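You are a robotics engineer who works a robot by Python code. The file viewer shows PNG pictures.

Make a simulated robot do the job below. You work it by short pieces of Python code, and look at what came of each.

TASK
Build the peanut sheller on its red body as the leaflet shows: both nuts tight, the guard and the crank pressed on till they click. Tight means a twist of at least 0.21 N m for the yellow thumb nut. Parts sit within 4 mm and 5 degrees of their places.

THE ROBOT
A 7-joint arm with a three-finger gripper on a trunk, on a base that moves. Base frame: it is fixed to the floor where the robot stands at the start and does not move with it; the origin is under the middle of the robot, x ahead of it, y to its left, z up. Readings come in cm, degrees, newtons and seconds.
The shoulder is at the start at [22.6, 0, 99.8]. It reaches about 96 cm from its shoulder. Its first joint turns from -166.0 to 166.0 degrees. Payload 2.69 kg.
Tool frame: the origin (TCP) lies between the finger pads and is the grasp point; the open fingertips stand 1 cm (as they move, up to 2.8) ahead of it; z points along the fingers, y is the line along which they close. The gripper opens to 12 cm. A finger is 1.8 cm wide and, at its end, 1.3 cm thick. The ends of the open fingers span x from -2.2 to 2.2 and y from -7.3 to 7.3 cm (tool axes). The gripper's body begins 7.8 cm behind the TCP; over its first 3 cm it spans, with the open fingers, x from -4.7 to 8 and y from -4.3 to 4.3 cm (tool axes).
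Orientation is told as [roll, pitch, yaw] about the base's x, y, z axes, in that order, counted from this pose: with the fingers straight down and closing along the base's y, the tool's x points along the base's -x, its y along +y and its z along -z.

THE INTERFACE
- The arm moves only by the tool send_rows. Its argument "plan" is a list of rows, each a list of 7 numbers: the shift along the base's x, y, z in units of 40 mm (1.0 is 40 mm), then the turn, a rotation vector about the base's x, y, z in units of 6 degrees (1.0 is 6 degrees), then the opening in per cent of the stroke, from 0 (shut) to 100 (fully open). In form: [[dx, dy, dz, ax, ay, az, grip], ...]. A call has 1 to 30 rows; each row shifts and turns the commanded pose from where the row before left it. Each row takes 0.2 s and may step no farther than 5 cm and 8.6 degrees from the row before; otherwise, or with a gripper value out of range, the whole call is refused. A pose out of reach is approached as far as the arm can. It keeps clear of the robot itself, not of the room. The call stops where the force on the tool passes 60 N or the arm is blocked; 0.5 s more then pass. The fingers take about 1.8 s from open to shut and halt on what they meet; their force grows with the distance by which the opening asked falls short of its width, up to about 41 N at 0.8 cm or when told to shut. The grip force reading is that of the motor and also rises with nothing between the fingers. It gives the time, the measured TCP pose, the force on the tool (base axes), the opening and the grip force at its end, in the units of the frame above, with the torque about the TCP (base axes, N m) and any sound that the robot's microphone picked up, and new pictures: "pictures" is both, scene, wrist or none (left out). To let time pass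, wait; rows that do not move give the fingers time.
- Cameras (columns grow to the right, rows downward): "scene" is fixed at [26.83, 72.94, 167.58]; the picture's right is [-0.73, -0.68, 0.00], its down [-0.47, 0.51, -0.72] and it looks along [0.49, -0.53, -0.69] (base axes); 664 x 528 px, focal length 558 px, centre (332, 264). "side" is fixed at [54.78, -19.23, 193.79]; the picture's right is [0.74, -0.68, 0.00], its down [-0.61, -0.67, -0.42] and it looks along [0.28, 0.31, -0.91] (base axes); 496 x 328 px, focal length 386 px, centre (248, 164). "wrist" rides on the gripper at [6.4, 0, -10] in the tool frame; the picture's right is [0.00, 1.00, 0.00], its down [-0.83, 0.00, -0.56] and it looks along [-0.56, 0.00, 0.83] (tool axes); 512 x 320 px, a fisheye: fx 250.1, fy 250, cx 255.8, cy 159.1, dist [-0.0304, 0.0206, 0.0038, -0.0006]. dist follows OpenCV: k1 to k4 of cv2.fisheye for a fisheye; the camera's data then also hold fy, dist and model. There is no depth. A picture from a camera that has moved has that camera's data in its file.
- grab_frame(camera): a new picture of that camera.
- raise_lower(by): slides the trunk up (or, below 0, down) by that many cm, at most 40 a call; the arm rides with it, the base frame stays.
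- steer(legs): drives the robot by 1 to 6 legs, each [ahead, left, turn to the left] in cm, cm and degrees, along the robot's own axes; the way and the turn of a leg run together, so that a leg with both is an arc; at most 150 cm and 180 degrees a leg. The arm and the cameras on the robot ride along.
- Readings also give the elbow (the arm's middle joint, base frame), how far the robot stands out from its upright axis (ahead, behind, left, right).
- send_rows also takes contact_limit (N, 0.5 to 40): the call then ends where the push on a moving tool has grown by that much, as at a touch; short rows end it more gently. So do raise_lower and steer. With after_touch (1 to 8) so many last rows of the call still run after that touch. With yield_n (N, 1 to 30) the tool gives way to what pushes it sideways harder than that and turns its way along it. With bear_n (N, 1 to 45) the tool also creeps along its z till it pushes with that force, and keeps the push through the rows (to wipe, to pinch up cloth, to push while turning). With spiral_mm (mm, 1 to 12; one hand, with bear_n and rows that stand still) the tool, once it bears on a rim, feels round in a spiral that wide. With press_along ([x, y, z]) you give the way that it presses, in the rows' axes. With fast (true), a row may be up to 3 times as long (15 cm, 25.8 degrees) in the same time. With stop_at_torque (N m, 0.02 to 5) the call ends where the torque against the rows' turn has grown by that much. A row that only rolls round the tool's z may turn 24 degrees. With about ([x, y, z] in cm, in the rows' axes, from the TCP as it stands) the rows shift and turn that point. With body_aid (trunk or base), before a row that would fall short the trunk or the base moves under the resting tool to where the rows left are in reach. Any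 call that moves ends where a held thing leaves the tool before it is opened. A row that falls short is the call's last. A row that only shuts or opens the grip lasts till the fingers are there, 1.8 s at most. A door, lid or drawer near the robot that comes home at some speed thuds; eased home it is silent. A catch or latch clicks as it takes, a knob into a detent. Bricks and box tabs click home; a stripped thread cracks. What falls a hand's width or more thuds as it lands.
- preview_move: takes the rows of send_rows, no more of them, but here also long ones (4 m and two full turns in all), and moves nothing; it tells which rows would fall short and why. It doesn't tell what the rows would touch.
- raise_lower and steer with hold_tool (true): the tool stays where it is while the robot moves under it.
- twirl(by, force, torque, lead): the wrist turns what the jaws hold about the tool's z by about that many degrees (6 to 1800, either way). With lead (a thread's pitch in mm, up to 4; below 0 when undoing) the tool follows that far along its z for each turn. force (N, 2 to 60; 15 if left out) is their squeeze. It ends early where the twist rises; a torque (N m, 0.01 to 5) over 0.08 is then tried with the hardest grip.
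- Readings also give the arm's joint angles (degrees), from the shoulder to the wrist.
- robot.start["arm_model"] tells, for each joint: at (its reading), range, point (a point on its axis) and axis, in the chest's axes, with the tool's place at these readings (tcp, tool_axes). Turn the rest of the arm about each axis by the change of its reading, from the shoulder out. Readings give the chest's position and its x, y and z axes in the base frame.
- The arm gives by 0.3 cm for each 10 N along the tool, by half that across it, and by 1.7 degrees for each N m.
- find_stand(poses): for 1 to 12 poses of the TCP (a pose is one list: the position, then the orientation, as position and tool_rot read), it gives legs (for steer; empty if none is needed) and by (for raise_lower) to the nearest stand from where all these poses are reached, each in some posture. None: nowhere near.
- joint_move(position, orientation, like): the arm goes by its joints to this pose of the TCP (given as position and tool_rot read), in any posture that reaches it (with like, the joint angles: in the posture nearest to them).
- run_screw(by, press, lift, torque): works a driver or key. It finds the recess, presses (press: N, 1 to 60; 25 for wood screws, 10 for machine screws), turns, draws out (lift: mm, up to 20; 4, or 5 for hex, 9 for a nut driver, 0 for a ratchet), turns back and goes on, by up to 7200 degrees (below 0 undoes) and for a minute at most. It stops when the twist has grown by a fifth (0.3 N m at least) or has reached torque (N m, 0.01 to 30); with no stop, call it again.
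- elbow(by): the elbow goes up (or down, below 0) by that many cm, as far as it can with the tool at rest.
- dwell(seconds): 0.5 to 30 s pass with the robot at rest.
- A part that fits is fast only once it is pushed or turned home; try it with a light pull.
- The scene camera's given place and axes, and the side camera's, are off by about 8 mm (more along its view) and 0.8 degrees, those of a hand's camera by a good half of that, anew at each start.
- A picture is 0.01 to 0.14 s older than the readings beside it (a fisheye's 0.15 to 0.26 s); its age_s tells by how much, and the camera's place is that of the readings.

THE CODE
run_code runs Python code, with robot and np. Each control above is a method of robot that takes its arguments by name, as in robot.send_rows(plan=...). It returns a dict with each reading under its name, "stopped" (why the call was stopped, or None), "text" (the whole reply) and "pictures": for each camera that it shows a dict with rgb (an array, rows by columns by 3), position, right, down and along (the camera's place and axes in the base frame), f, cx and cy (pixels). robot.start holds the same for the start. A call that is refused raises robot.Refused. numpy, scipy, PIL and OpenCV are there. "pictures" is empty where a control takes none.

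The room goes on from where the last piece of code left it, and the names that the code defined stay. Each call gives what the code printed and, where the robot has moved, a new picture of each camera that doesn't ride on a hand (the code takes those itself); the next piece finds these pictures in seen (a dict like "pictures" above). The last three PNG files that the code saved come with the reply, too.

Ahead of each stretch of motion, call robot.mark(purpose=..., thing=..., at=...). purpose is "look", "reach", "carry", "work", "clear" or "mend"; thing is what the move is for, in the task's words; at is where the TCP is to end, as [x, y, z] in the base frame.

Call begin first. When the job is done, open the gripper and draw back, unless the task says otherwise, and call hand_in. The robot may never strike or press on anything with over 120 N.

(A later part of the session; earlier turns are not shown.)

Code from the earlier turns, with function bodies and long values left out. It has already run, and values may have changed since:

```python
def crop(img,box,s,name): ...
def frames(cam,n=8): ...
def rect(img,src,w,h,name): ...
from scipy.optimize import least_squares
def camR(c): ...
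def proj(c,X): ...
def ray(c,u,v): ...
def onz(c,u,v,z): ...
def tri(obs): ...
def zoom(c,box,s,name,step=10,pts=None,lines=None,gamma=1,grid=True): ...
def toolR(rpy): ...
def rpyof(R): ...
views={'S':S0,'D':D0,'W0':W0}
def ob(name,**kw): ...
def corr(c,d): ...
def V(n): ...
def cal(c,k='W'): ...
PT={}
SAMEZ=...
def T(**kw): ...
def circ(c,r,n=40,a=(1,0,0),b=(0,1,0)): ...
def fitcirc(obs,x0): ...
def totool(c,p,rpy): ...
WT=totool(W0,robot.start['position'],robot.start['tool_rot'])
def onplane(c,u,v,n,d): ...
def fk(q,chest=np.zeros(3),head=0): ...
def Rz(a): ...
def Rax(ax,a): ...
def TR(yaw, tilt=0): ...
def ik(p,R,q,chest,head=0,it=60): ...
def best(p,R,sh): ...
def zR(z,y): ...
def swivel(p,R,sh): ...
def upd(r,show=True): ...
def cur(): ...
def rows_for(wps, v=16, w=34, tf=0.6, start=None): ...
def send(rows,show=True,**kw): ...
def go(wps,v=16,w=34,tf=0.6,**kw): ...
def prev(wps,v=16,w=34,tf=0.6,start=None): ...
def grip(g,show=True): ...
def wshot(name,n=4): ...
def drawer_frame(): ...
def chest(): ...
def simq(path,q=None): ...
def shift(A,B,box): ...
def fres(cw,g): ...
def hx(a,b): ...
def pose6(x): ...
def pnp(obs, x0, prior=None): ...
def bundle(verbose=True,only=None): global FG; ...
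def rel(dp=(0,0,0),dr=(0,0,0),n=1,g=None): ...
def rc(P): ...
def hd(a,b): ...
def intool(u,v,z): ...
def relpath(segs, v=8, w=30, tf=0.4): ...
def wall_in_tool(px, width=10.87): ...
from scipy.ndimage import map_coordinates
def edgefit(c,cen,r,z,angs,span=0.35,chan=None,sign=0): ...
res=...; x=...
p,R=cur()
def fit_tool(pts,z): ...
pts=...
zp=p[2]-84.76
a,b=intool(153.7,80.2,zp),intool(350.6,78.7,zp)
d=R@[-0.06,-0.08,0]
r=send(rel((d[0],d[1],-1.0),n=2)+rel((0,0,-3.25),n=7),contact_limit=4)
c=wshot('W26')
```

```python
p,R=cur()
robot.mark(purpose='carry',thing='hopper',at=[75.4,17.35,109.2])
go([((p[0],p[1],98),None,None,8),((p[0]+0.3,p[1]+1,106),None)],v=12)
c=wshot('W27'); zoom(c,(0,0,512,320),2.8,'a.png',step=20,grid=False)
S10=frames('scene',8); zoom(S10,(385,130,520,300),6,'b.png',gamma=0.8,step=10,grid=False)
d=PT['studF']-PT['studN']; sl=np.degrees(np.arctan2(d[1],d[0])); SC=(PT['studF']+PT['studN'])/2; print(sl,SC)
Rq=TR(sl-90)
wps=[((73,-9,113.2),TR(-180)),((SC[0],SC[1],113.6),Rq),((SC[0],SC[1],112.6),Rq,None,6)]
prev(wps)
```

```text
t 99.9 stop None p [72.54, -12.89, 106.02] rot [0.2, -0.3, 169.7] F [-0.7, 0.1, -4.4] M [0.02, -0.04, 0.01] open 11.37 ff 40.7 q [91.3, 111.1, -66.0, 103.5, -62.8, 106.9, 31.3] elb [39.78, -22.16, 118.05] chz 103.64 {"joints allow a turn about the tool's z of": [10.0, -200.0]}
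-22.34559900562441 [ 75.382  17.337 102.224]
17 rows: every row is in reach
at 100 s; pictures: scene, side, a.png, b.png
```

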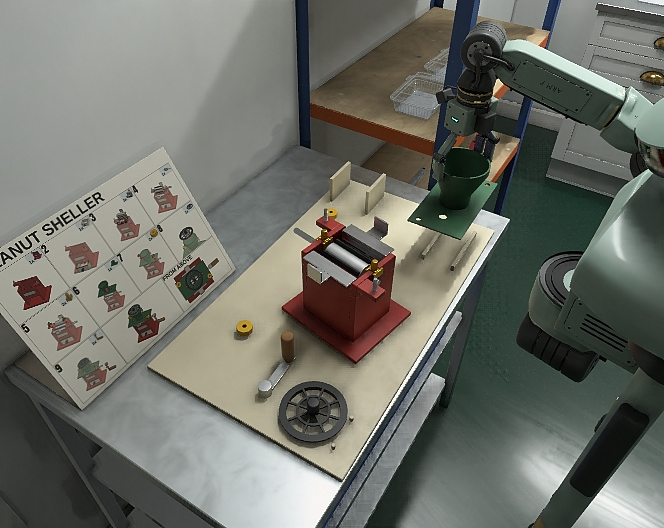

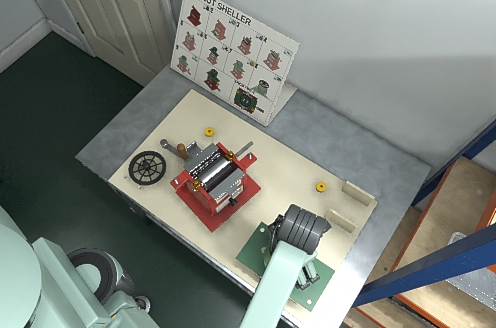

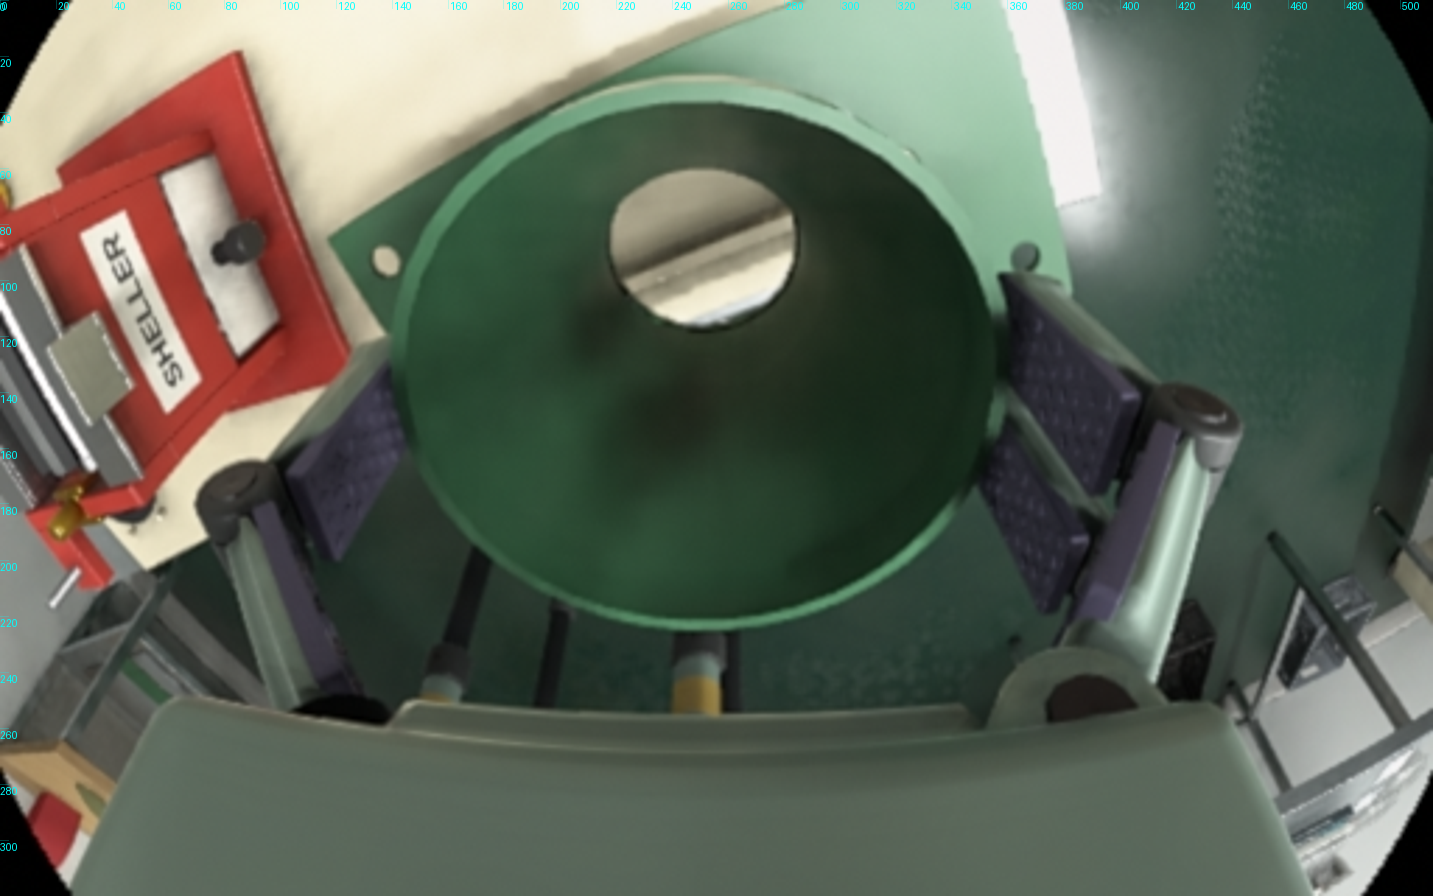

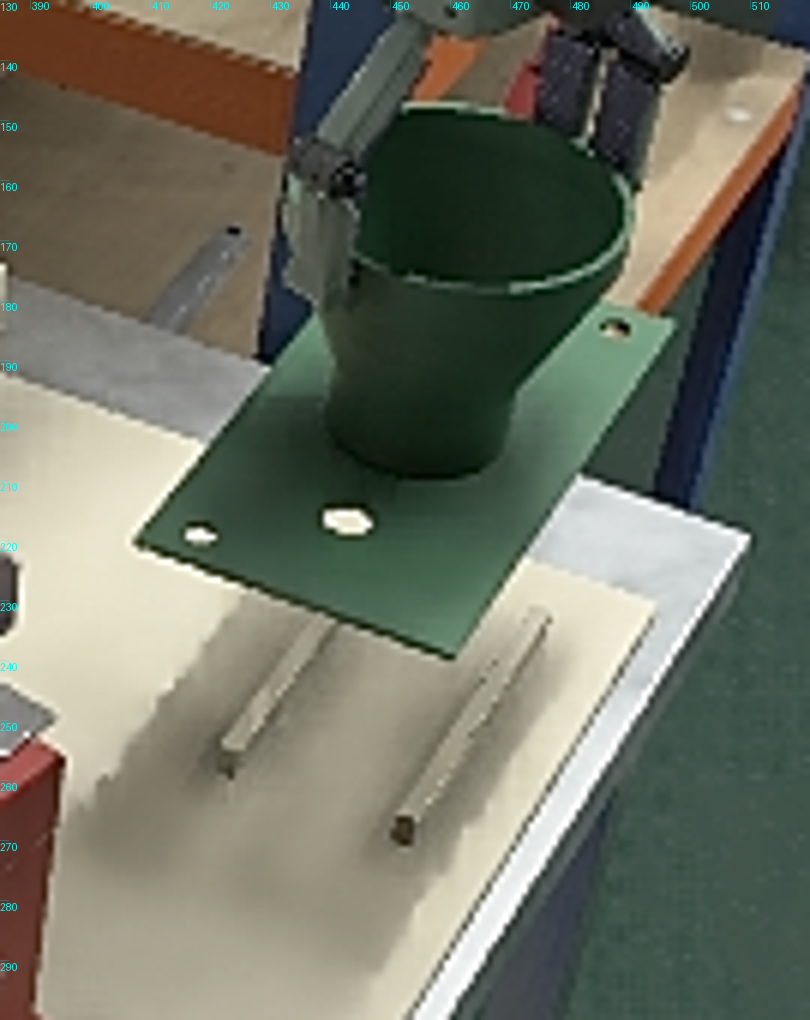

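```python
wps=[((73,-9,113.6),TR(-180)),((SC[0],SC[1],114.0),Rq),((SC[0],SC[1],112.6),Rq,None,6)]
prev(wps)
robot.mark(purpose='carry',thing='hopper',at=[SC[0],SC[1],109.2])
go(wps,v=13,w=30)
c=wshot('W28'); zoom(c,(0,0,512,320),2.8,'a.png',step=20,grid=False,pts=list(PT.values()))
S10=frames('scene',8); zoom(S10,(280,150,410,310),8,'b.png',gamma=0.8,step=10,grid=False)
```

```text
17 rows: would fall short: row 5 (row 5: the arm would meet the robot's body; short by 0.7 cm and 2.0 degrees; another posture of the arm reaches the last pose; with body_aid the robot looks for a place from which the rows are in reach)
t 101.3 stop None p [72.86, -8.56, 112.69] rot [-0.2, 0.1, -180.1] F [1.1, -0.1, -3.6] M [-0.01, 0.0, -0.02] open 11.37 ff 40.9 q [84.6, 113.3, -58.2, 98.6, -59.2, 114.8, 27.8] elb [43.16, -20.8, 119.52] chz 103.55 {'out of reach, approached as far as the arm can': "row 5 (row 5: the arm would meet the robot's body; short by 0.4 cm and 1.0 degrees)", "joints allow a turn about the tool's z of": [0.0, -200.0]}
at 101 s; pictures: scene, side, a.png, b.png
```

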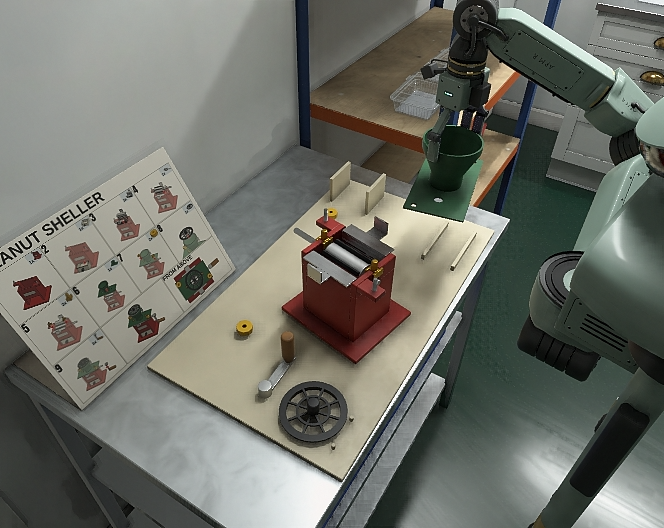

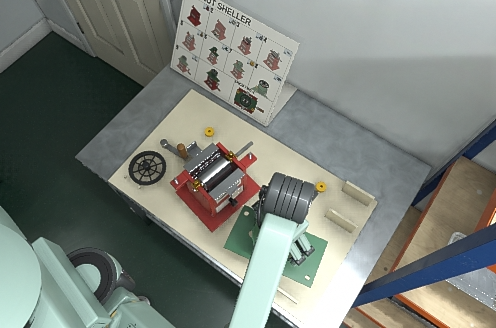

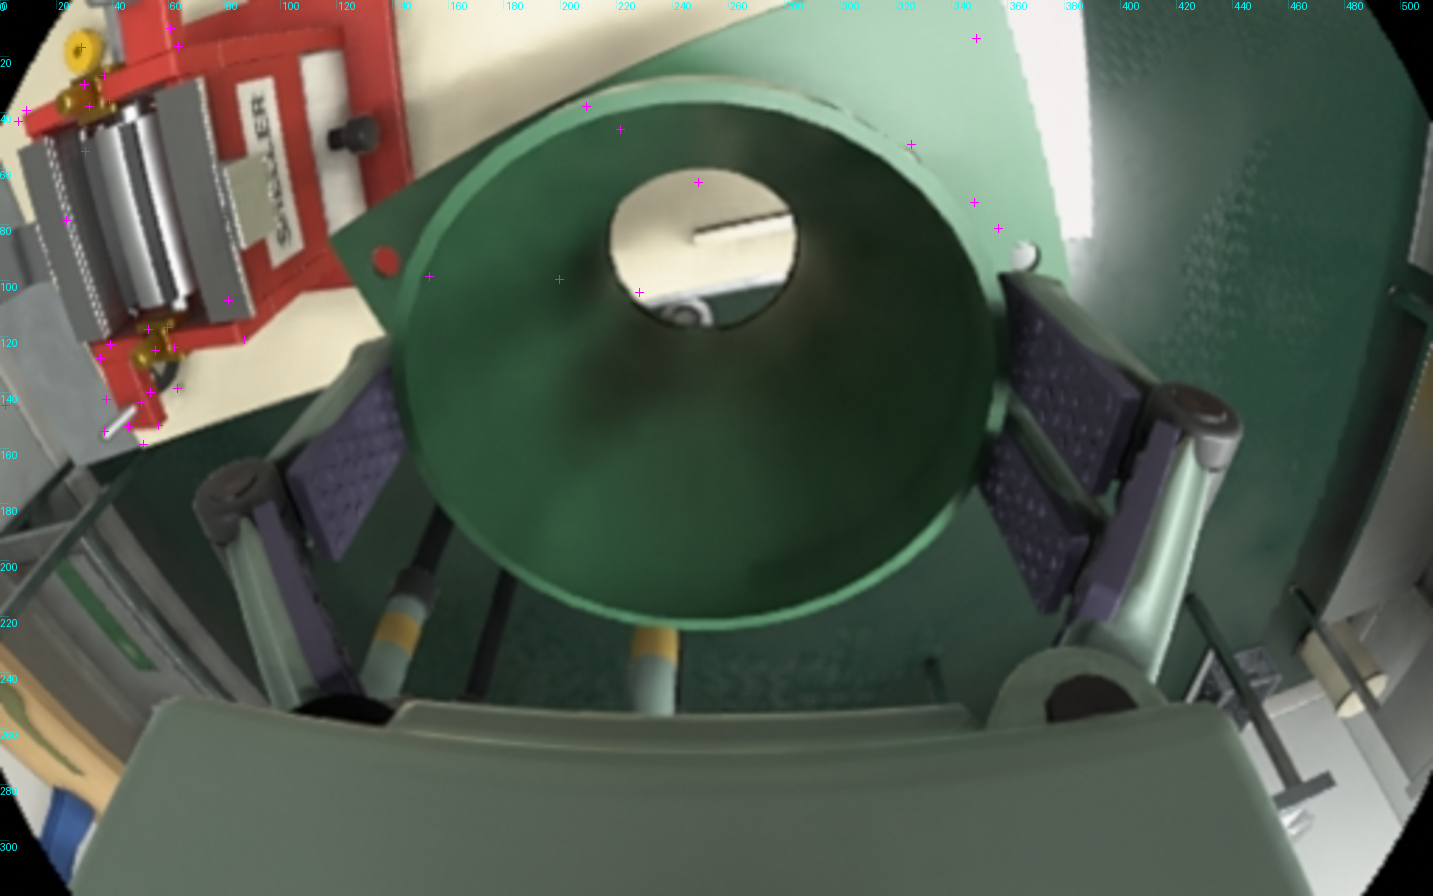

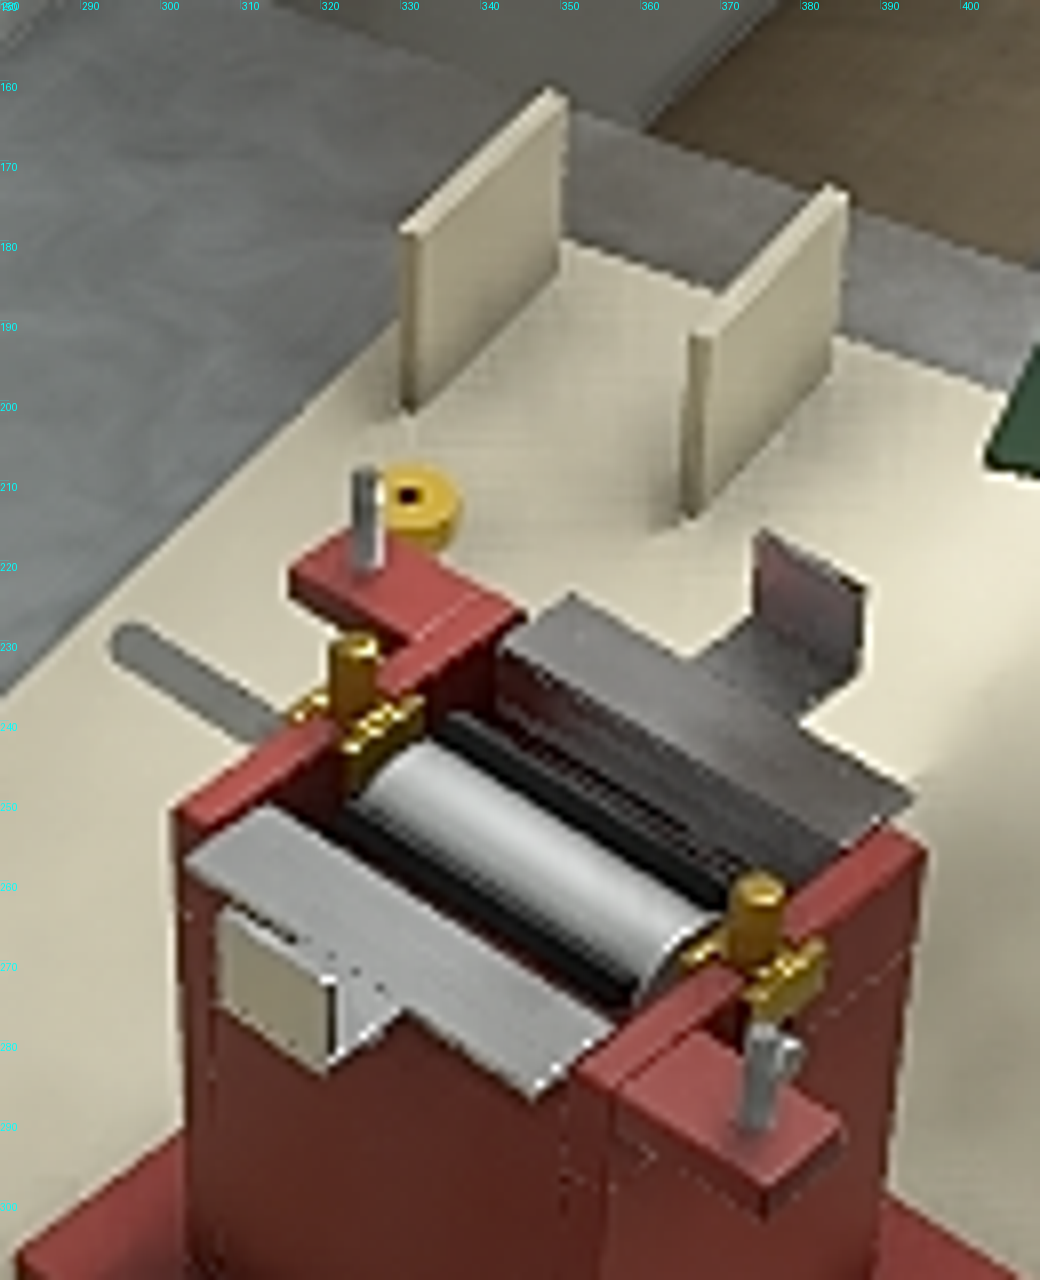

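```python
def ok(rows):
    t=robot.preview_move(plan=rows[:30])['text']
    if 'every row is in reach' not in t: print('PREVIEW:',t); return False
    return True
def gos(wps,v=16,w=34,tf=0.6,**kw):
    rows,_=rows_for(wps,v,w,tf)
    if not ok(rows): raise RuntimeError('not in reach')
    return send(rows,**kw)
wps=[((73.6,-2,113.0),TR(-164)),((74.5,5,114),TR(-145)),((SC[0],SC[1],114.0),Rq),((SC[0],SC[1],112.6),Rq,None,6)]
robot.mark(purpose='carry',thing='hopper',at=[SC[0],SC[1],109.2])
gos(wps,v=13,w=30)
c=wshot('W28'); zoom(c,(0,0,512,320),2.8,'a.png',step=20,grid=False,pts=list(PT.values()))
S10=frames('scene',8); zoom(S10,(280,150,410,310),8,'b.png',gamma=0.8,step=10,grid=False)
```

```text
t 104.8 stop None p [75.47, 17.34, 112.68] rot [-0.1, 0.1, -112.3] F [0.4, 0.2, -3.5] M [0.0, 0.0, 0.02] open 11.37 ff 41.0 q [49.9, 114.6, -57.5, 102.3, -56.2, 112.8, -0.9] elb [60.18, -11.74, 120.21] chz 103.55 {"joints allow a turn about the tool's z of": [180.0, -170.0]}
at 105 s; pictures: scene, side, a.png, b.png
```

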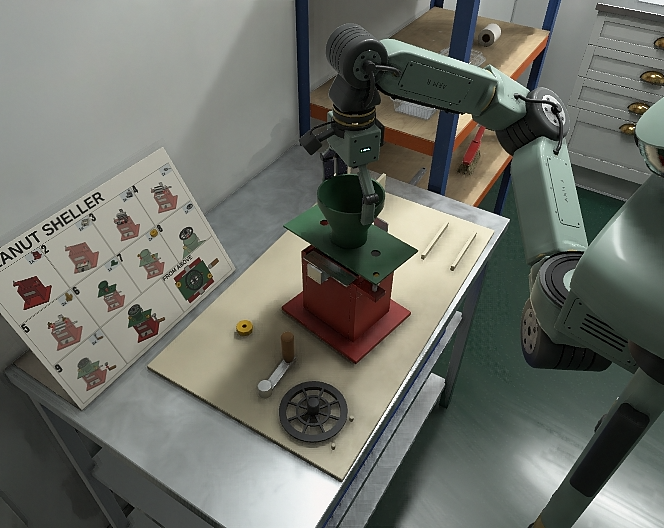

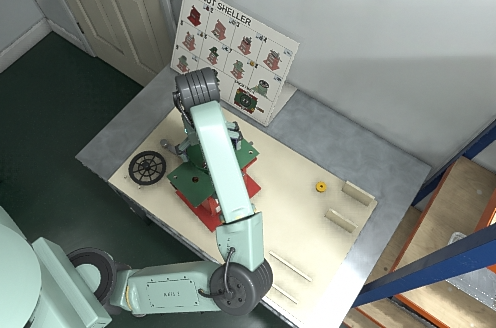

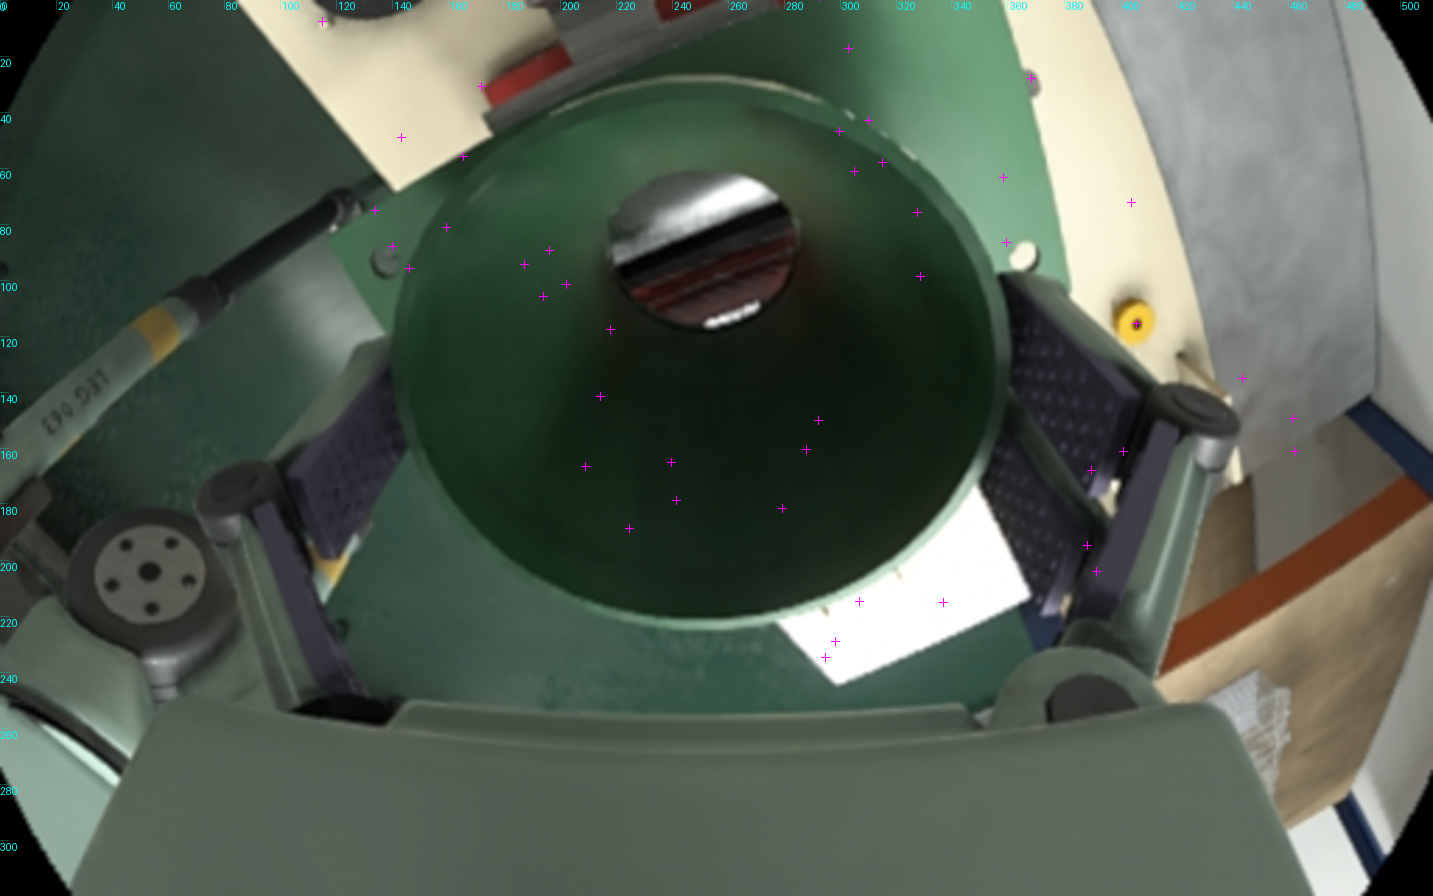

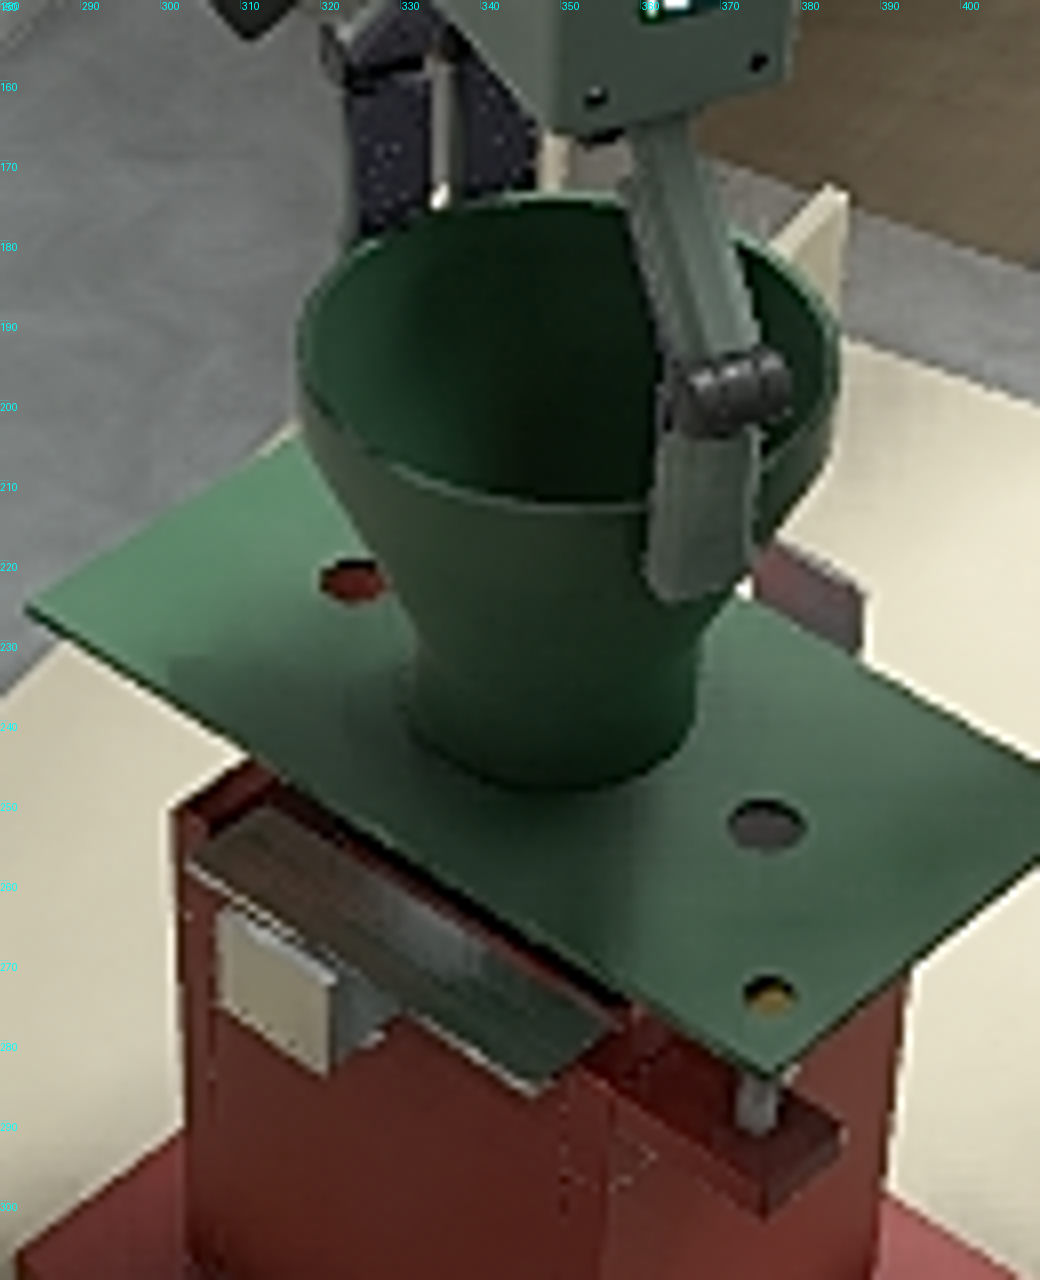

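```python
D10=frames('side',8); zoom(D10,(160,130,270,215),12,'a.png',gamma=0.7,step=5,grid=True)
zoom(views['W28'],(100,0,210,110),10,'b.png',gamma=0.7,step=5)
zoom(views['W28'],(335,15,430,130),10,'c.png',gamma=0.7,step=5)
```

```text
at 105 s; pictures: a.png, b.png, c.png
```

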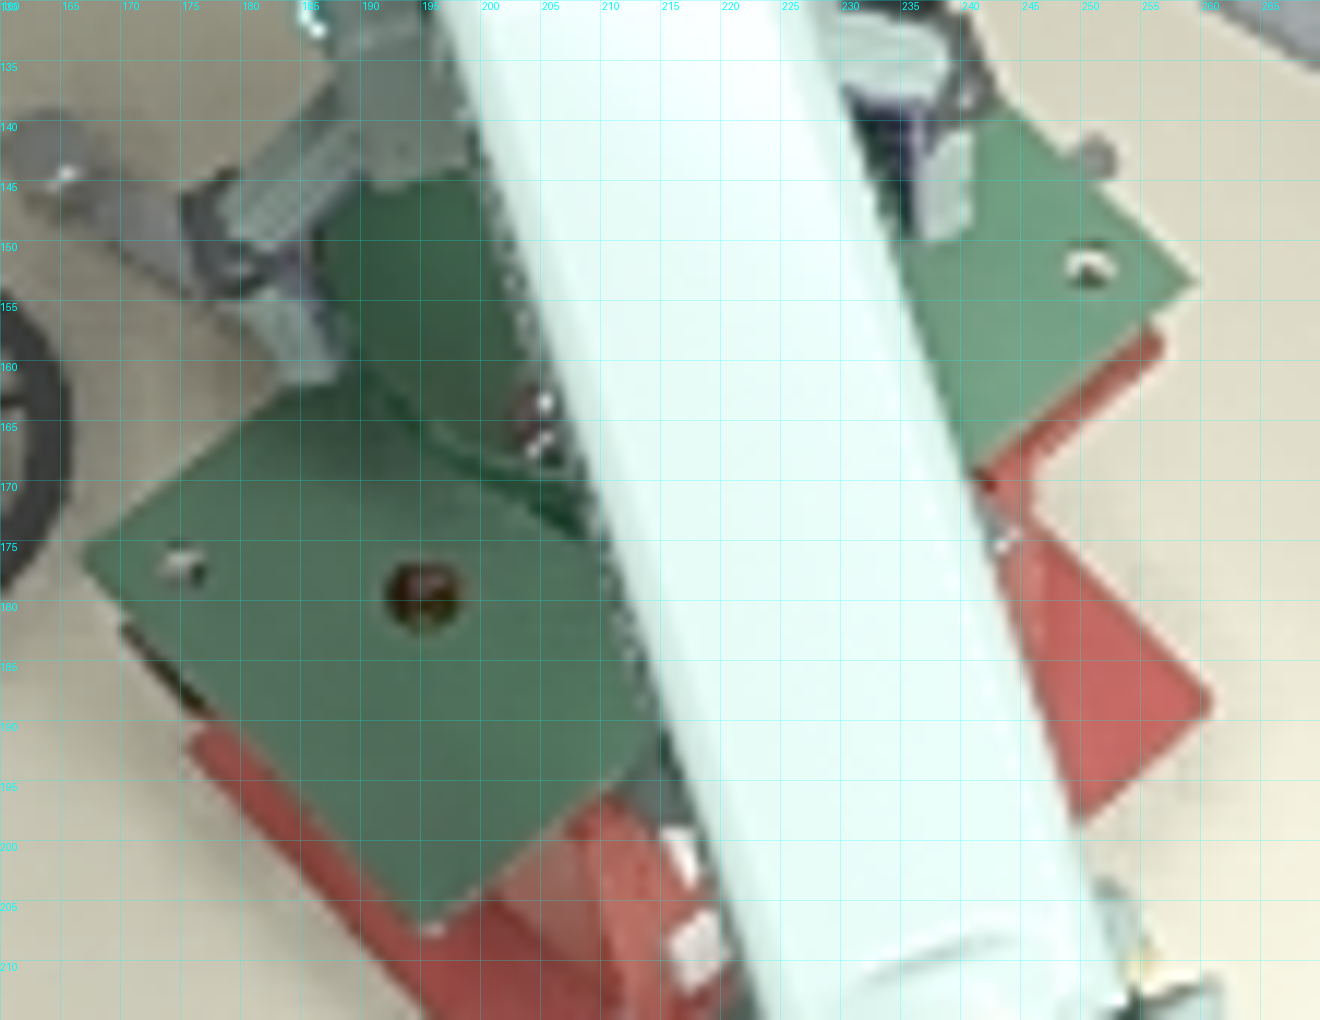

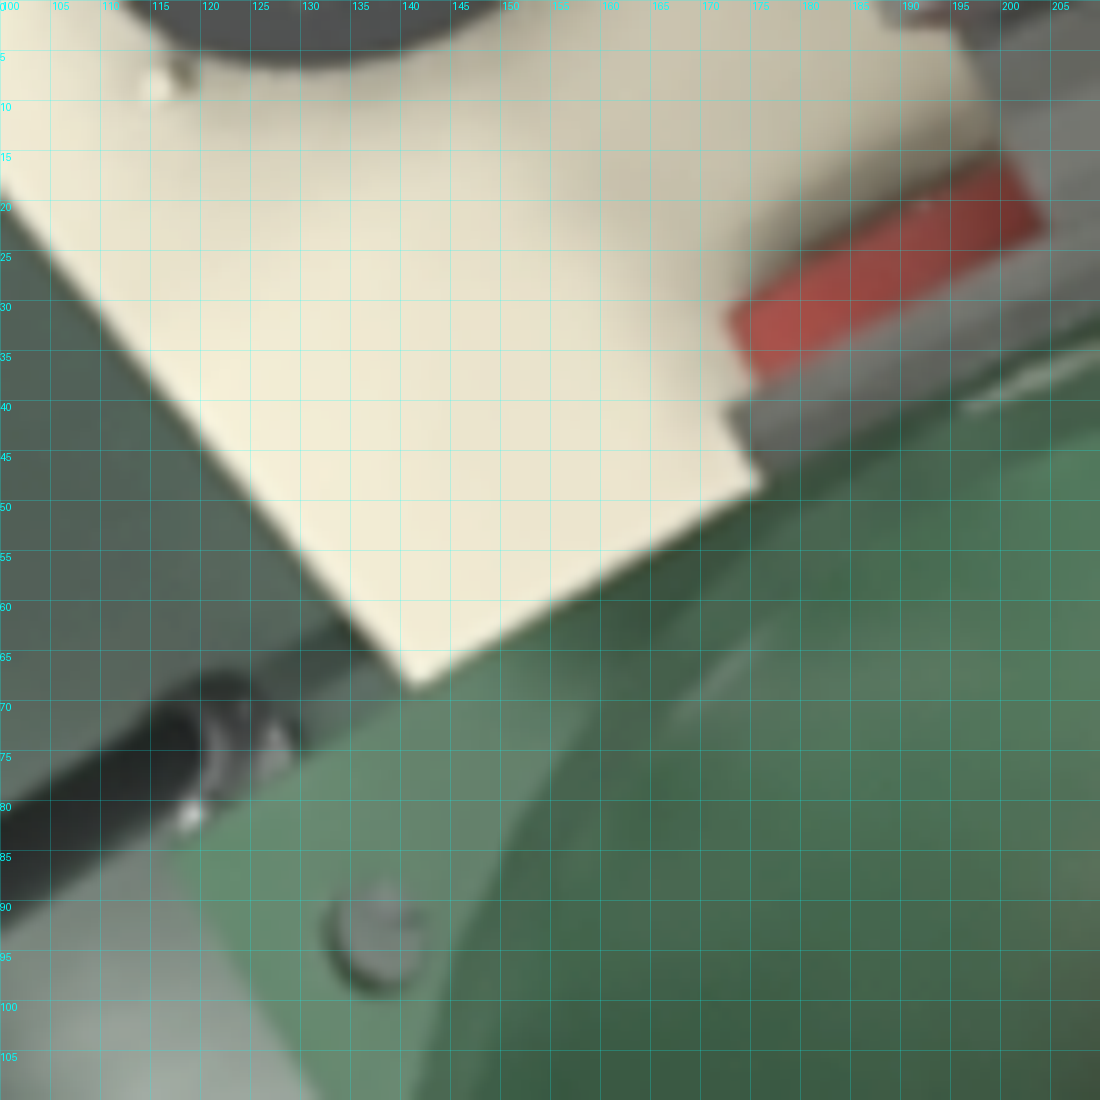

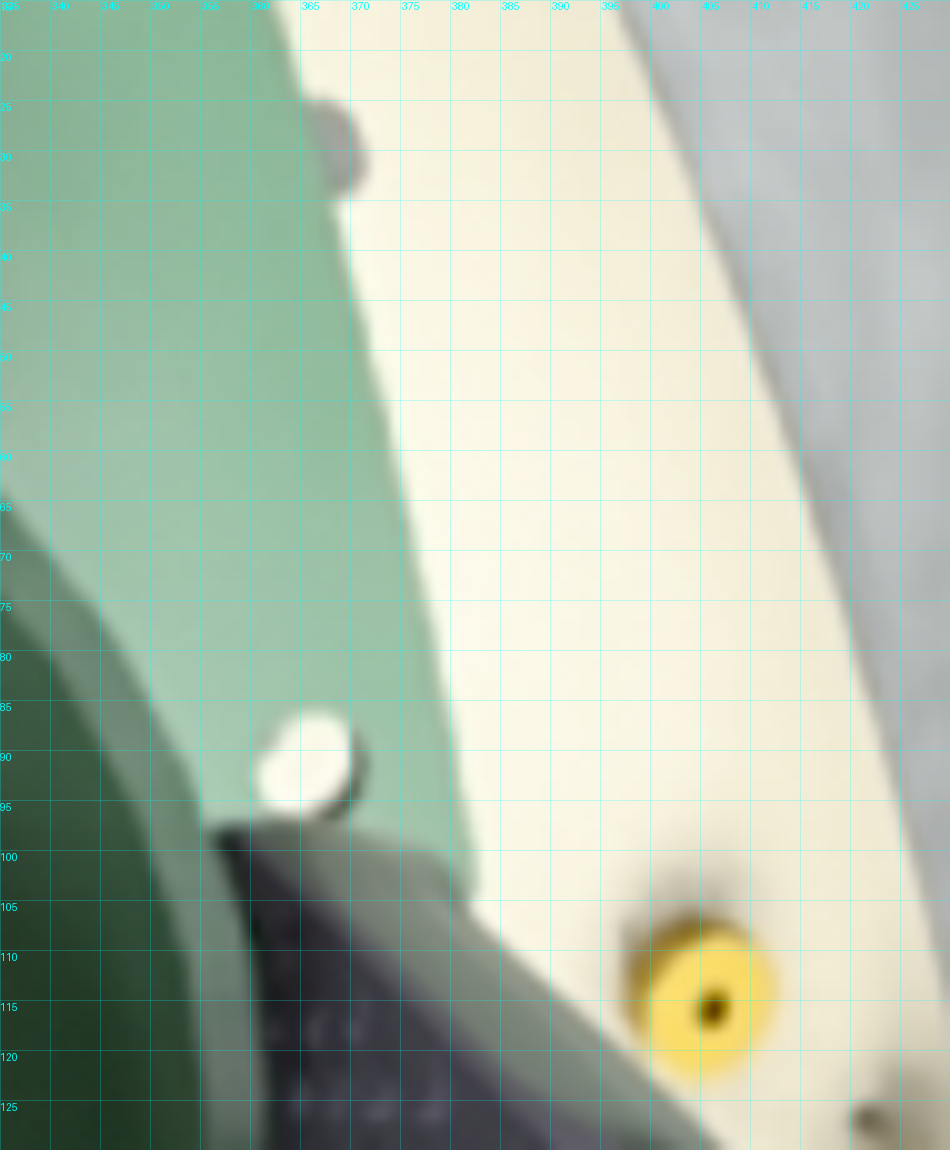

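```python
for n,p_ in dict(nut2=(406.2,116),peg1=(115.7,8.7),Bmp=(172.3,31.7),shend=(369,29.5),studN=(138.7,88.5)).items(): ob(n,W28=p_)
ob('shend',D=(251.8,142.5))
ob('hN',W28=(137.6,93.5),S=(376,273.7),D=(175.1,177)); ob('hF',W28=(366.2,91.7),D=(250.8,152.3)); ob('pN',W28=(117.3,85.5),S=(376.3,283.3),D=(166.3,176)); ob('cN',S=(375.7,252.3),D=(195.3,179.7)); ob('pM',D=(195.7,207.7),S=(417,251))
SAMEZ.append(['hN','hF','pN','cN'])
bundle(only=['hN','hF','pN','cN','studN','studF','shend'])
print(PT['hN']-PT['studN'],PT['hF']-PT['studF'])
print('cap hole far',onz(V('S'),324,221.8,PT['hN'][2]))
```

```text
W [ 0.414  0.559 -0.515 -0.246  0.025  0.419] camera in tool [  6.203   0.176 -10.669] rms 0.77 last view W28 [ 0.    -0.029  0.013  0.131 -0.027 -0.025]
studF [ 84.83  13.45 102.24] {'W1': [0.4, 0.9]}
studN [ 65.9   21.25 102.24] {'W1': [1.3, -0.6], 'W28': [1.0, 0.1]}
shend [89.31 17.47 97.04] {}
hN [ 66.05  21.04 103.29] {}
hF [ 85.04  13.32 103.29] {}
pN [ 64.57  22.72 103.29] {}
cN [ 69.43  17.06 103.3 ] {}
[ 0.155 -0.21   1.047] [ 0.206 -0.131  1.045]
cap hole far [ 81.678  17.289 103.291]
at 105 s; pictures: none, as the robot has not moved
```

```python
robot.mark(purpose='carry',thing='hopper',at=[75.3,17.5,109.2])
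r=send(rel((-0.18,0.17,-0.25),(0,0,-0.2),n=2)+rel((0,0,-3.75),n=9),contact_limit=6)
c=wshot('W29'); zoom(c,(0,0,512,320),2.8,'a.png',step=20,grid=False)
S10=frames('scene',8); zoom(S10,(270,160,420,320),7.5,'b.png',gamma=0.7,step=10,grid=False)
```

```text
t 107.6 stop stopped in row 11: the force on the tool changed by as much as was asked; the commanded pose now lies on the row's line, as far along as the tool got p [75.33, 17.39, 109.4] rot [0.2, 0.1, -112.4] F [-1.1, 0.3, -2.5] M [-0.05, -0.17, -0.01] open 11.37 ff 41.0 q [50.8, 112.2, -59.2, 107.0, -58.0, 109.9, 0.5] elb [60.09, -12.25, 118.85] chz 103.55 {"joints allow a turn about the tool's z of": [180.0, -170.0], 'stopped in row 11': "the force on the tool changed by as much as was asked; the commanded pose now lies on the row's line, as far along as the tool got"}
at 108 s; pictures: scene, side, a.png, b.png
```

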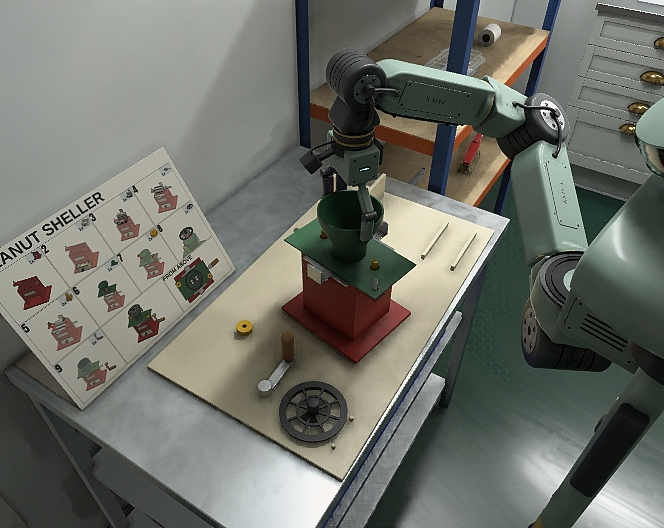

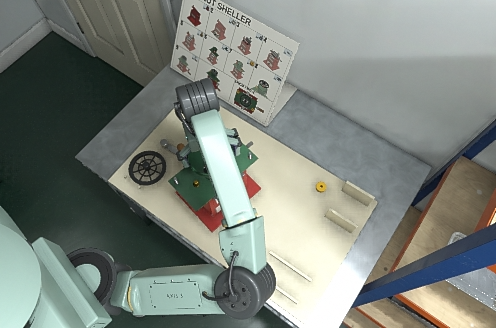

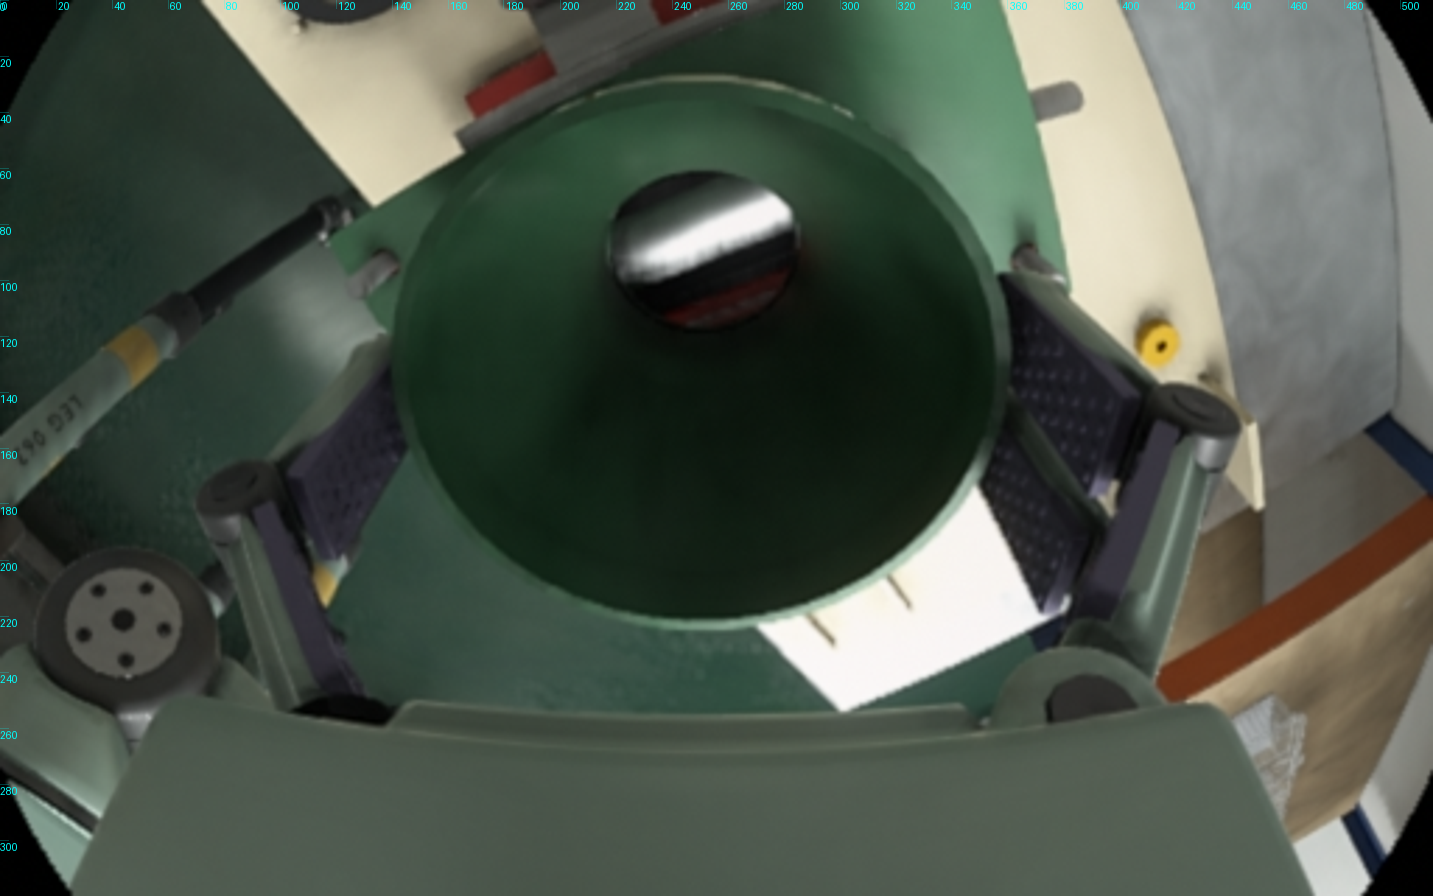

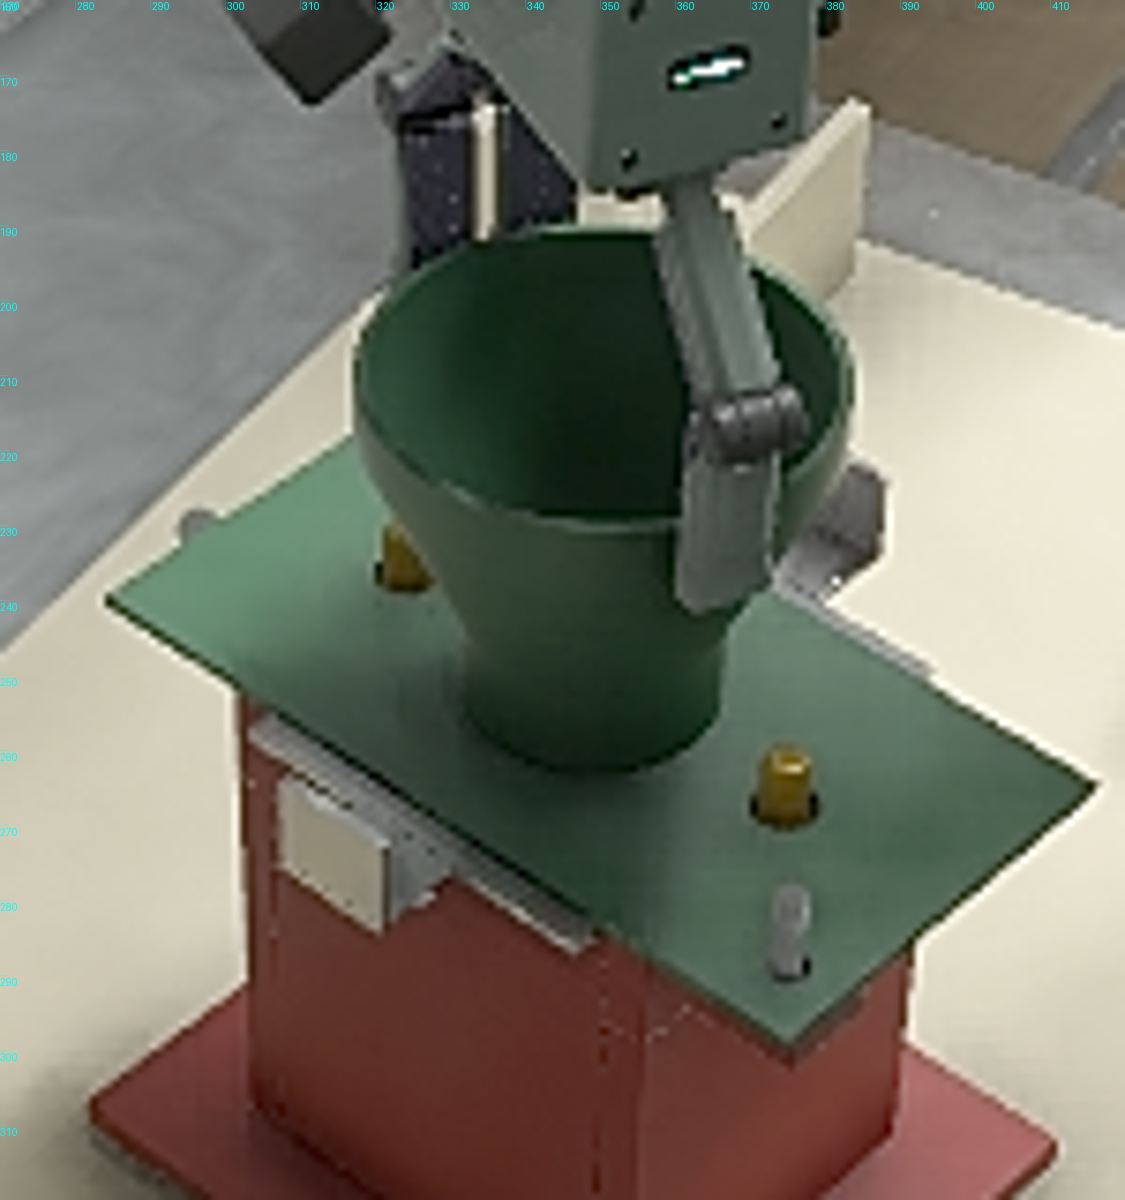

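```python
# finger link geometry from an earlier picture, for clearance to the funnel
for n,q,x in[('knuckle R',(320,127),2.3),('knuckle R outer',(338,127),2.3),('link outer',(360,188),2.1),('link outer2',(380,230),2.1),('boss',(389,252),2.3),('boss outer',(417,250),2.3),('knuckle L outer',(165,156),1.0),('link L outer',(134,250),0.85)]:
    print(n,onplane(cal(WT),*q,[1,0,0],x))
robot.mark(purpose='clear',thing='hopper',at=[75.3,17.4,112.6])
grip(100)
p,R=cur(); N2=PT['nut2'].copy(); Rn=TR(-60)
wps=[((p[0],p[1],113),None,100,7),((80,12,113),TR(-105),100),((91,2,110),TR(-80),80),((N2[0],N2[1],100),Rn,45),((N2[0],N2[1],91),Rn,40,12)]
robot.mark(purpose='reach',thing='thumb nut',at=[N2[0],N2[1],86.3])
gos(wps)
c=wshot('W30'); zoom(c,(0,0,512,320),2.8,'a.png',step=20,pts=list(PT.values()),grid=False)
zoom(c,(210,55,295,140),12,'b.png',step=5)
S10=frames('scene',8); zoom(S10,(270,160,420,320),7.5,'c.png',gamma=0.7,step=10,grid=False)
```

```text
knuckle R [ 2.3    2.524 -2.838]
knuckle R outer [ 2.3    3.228 -2.802]
link outer [ 2.1    2.975 -5.978]
link outer2 [ 2.1    2.995 -7.465]
boss [ 2.3    2.851 -8.222]
boss outer [ 2.3    3.551 -8.297]
knuckle L outer [ 1.    -3.399 -2.697]
link L outer [ 0.85 -3.13 -7.14]
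t 108.2 stop None p [75.33, 17.4, 109.4] rot [0.2, 0.1, -112.4] F [0.7, -0.2, -0.2] M [-0.03, -0.03, -0.01] open 12.0 ff 0.0 q [50.8, 112.2, -59.3, 107.0, -58.1, 109.9, 0.5] elb [60.09, -12.25, 118.85] chz 103.56 {'mean force': [-0.08, -0.07, -0.66], "joints allow a turn about the tool's z of": [180.0, -170.0]}
t 112.6 stop None p [98.83, -2.91, 90.75] rot [-0.2, -0.1, -59.7] F [0.4, -0.8, -0.2] M [0.01, -0.02, 0.0] open 4.81 ff 0.2 q [46.1, 98.2, -85.0, 65.9, -84.5, 98.0, -99.8] elb [64.36, -12.07, 109.42] chz 103.83 {"joints allow a turn about the tool's z of": [270.0, -70.0]}
at 113 s; pictures: scene, side, a.png, b.png, c.png
```

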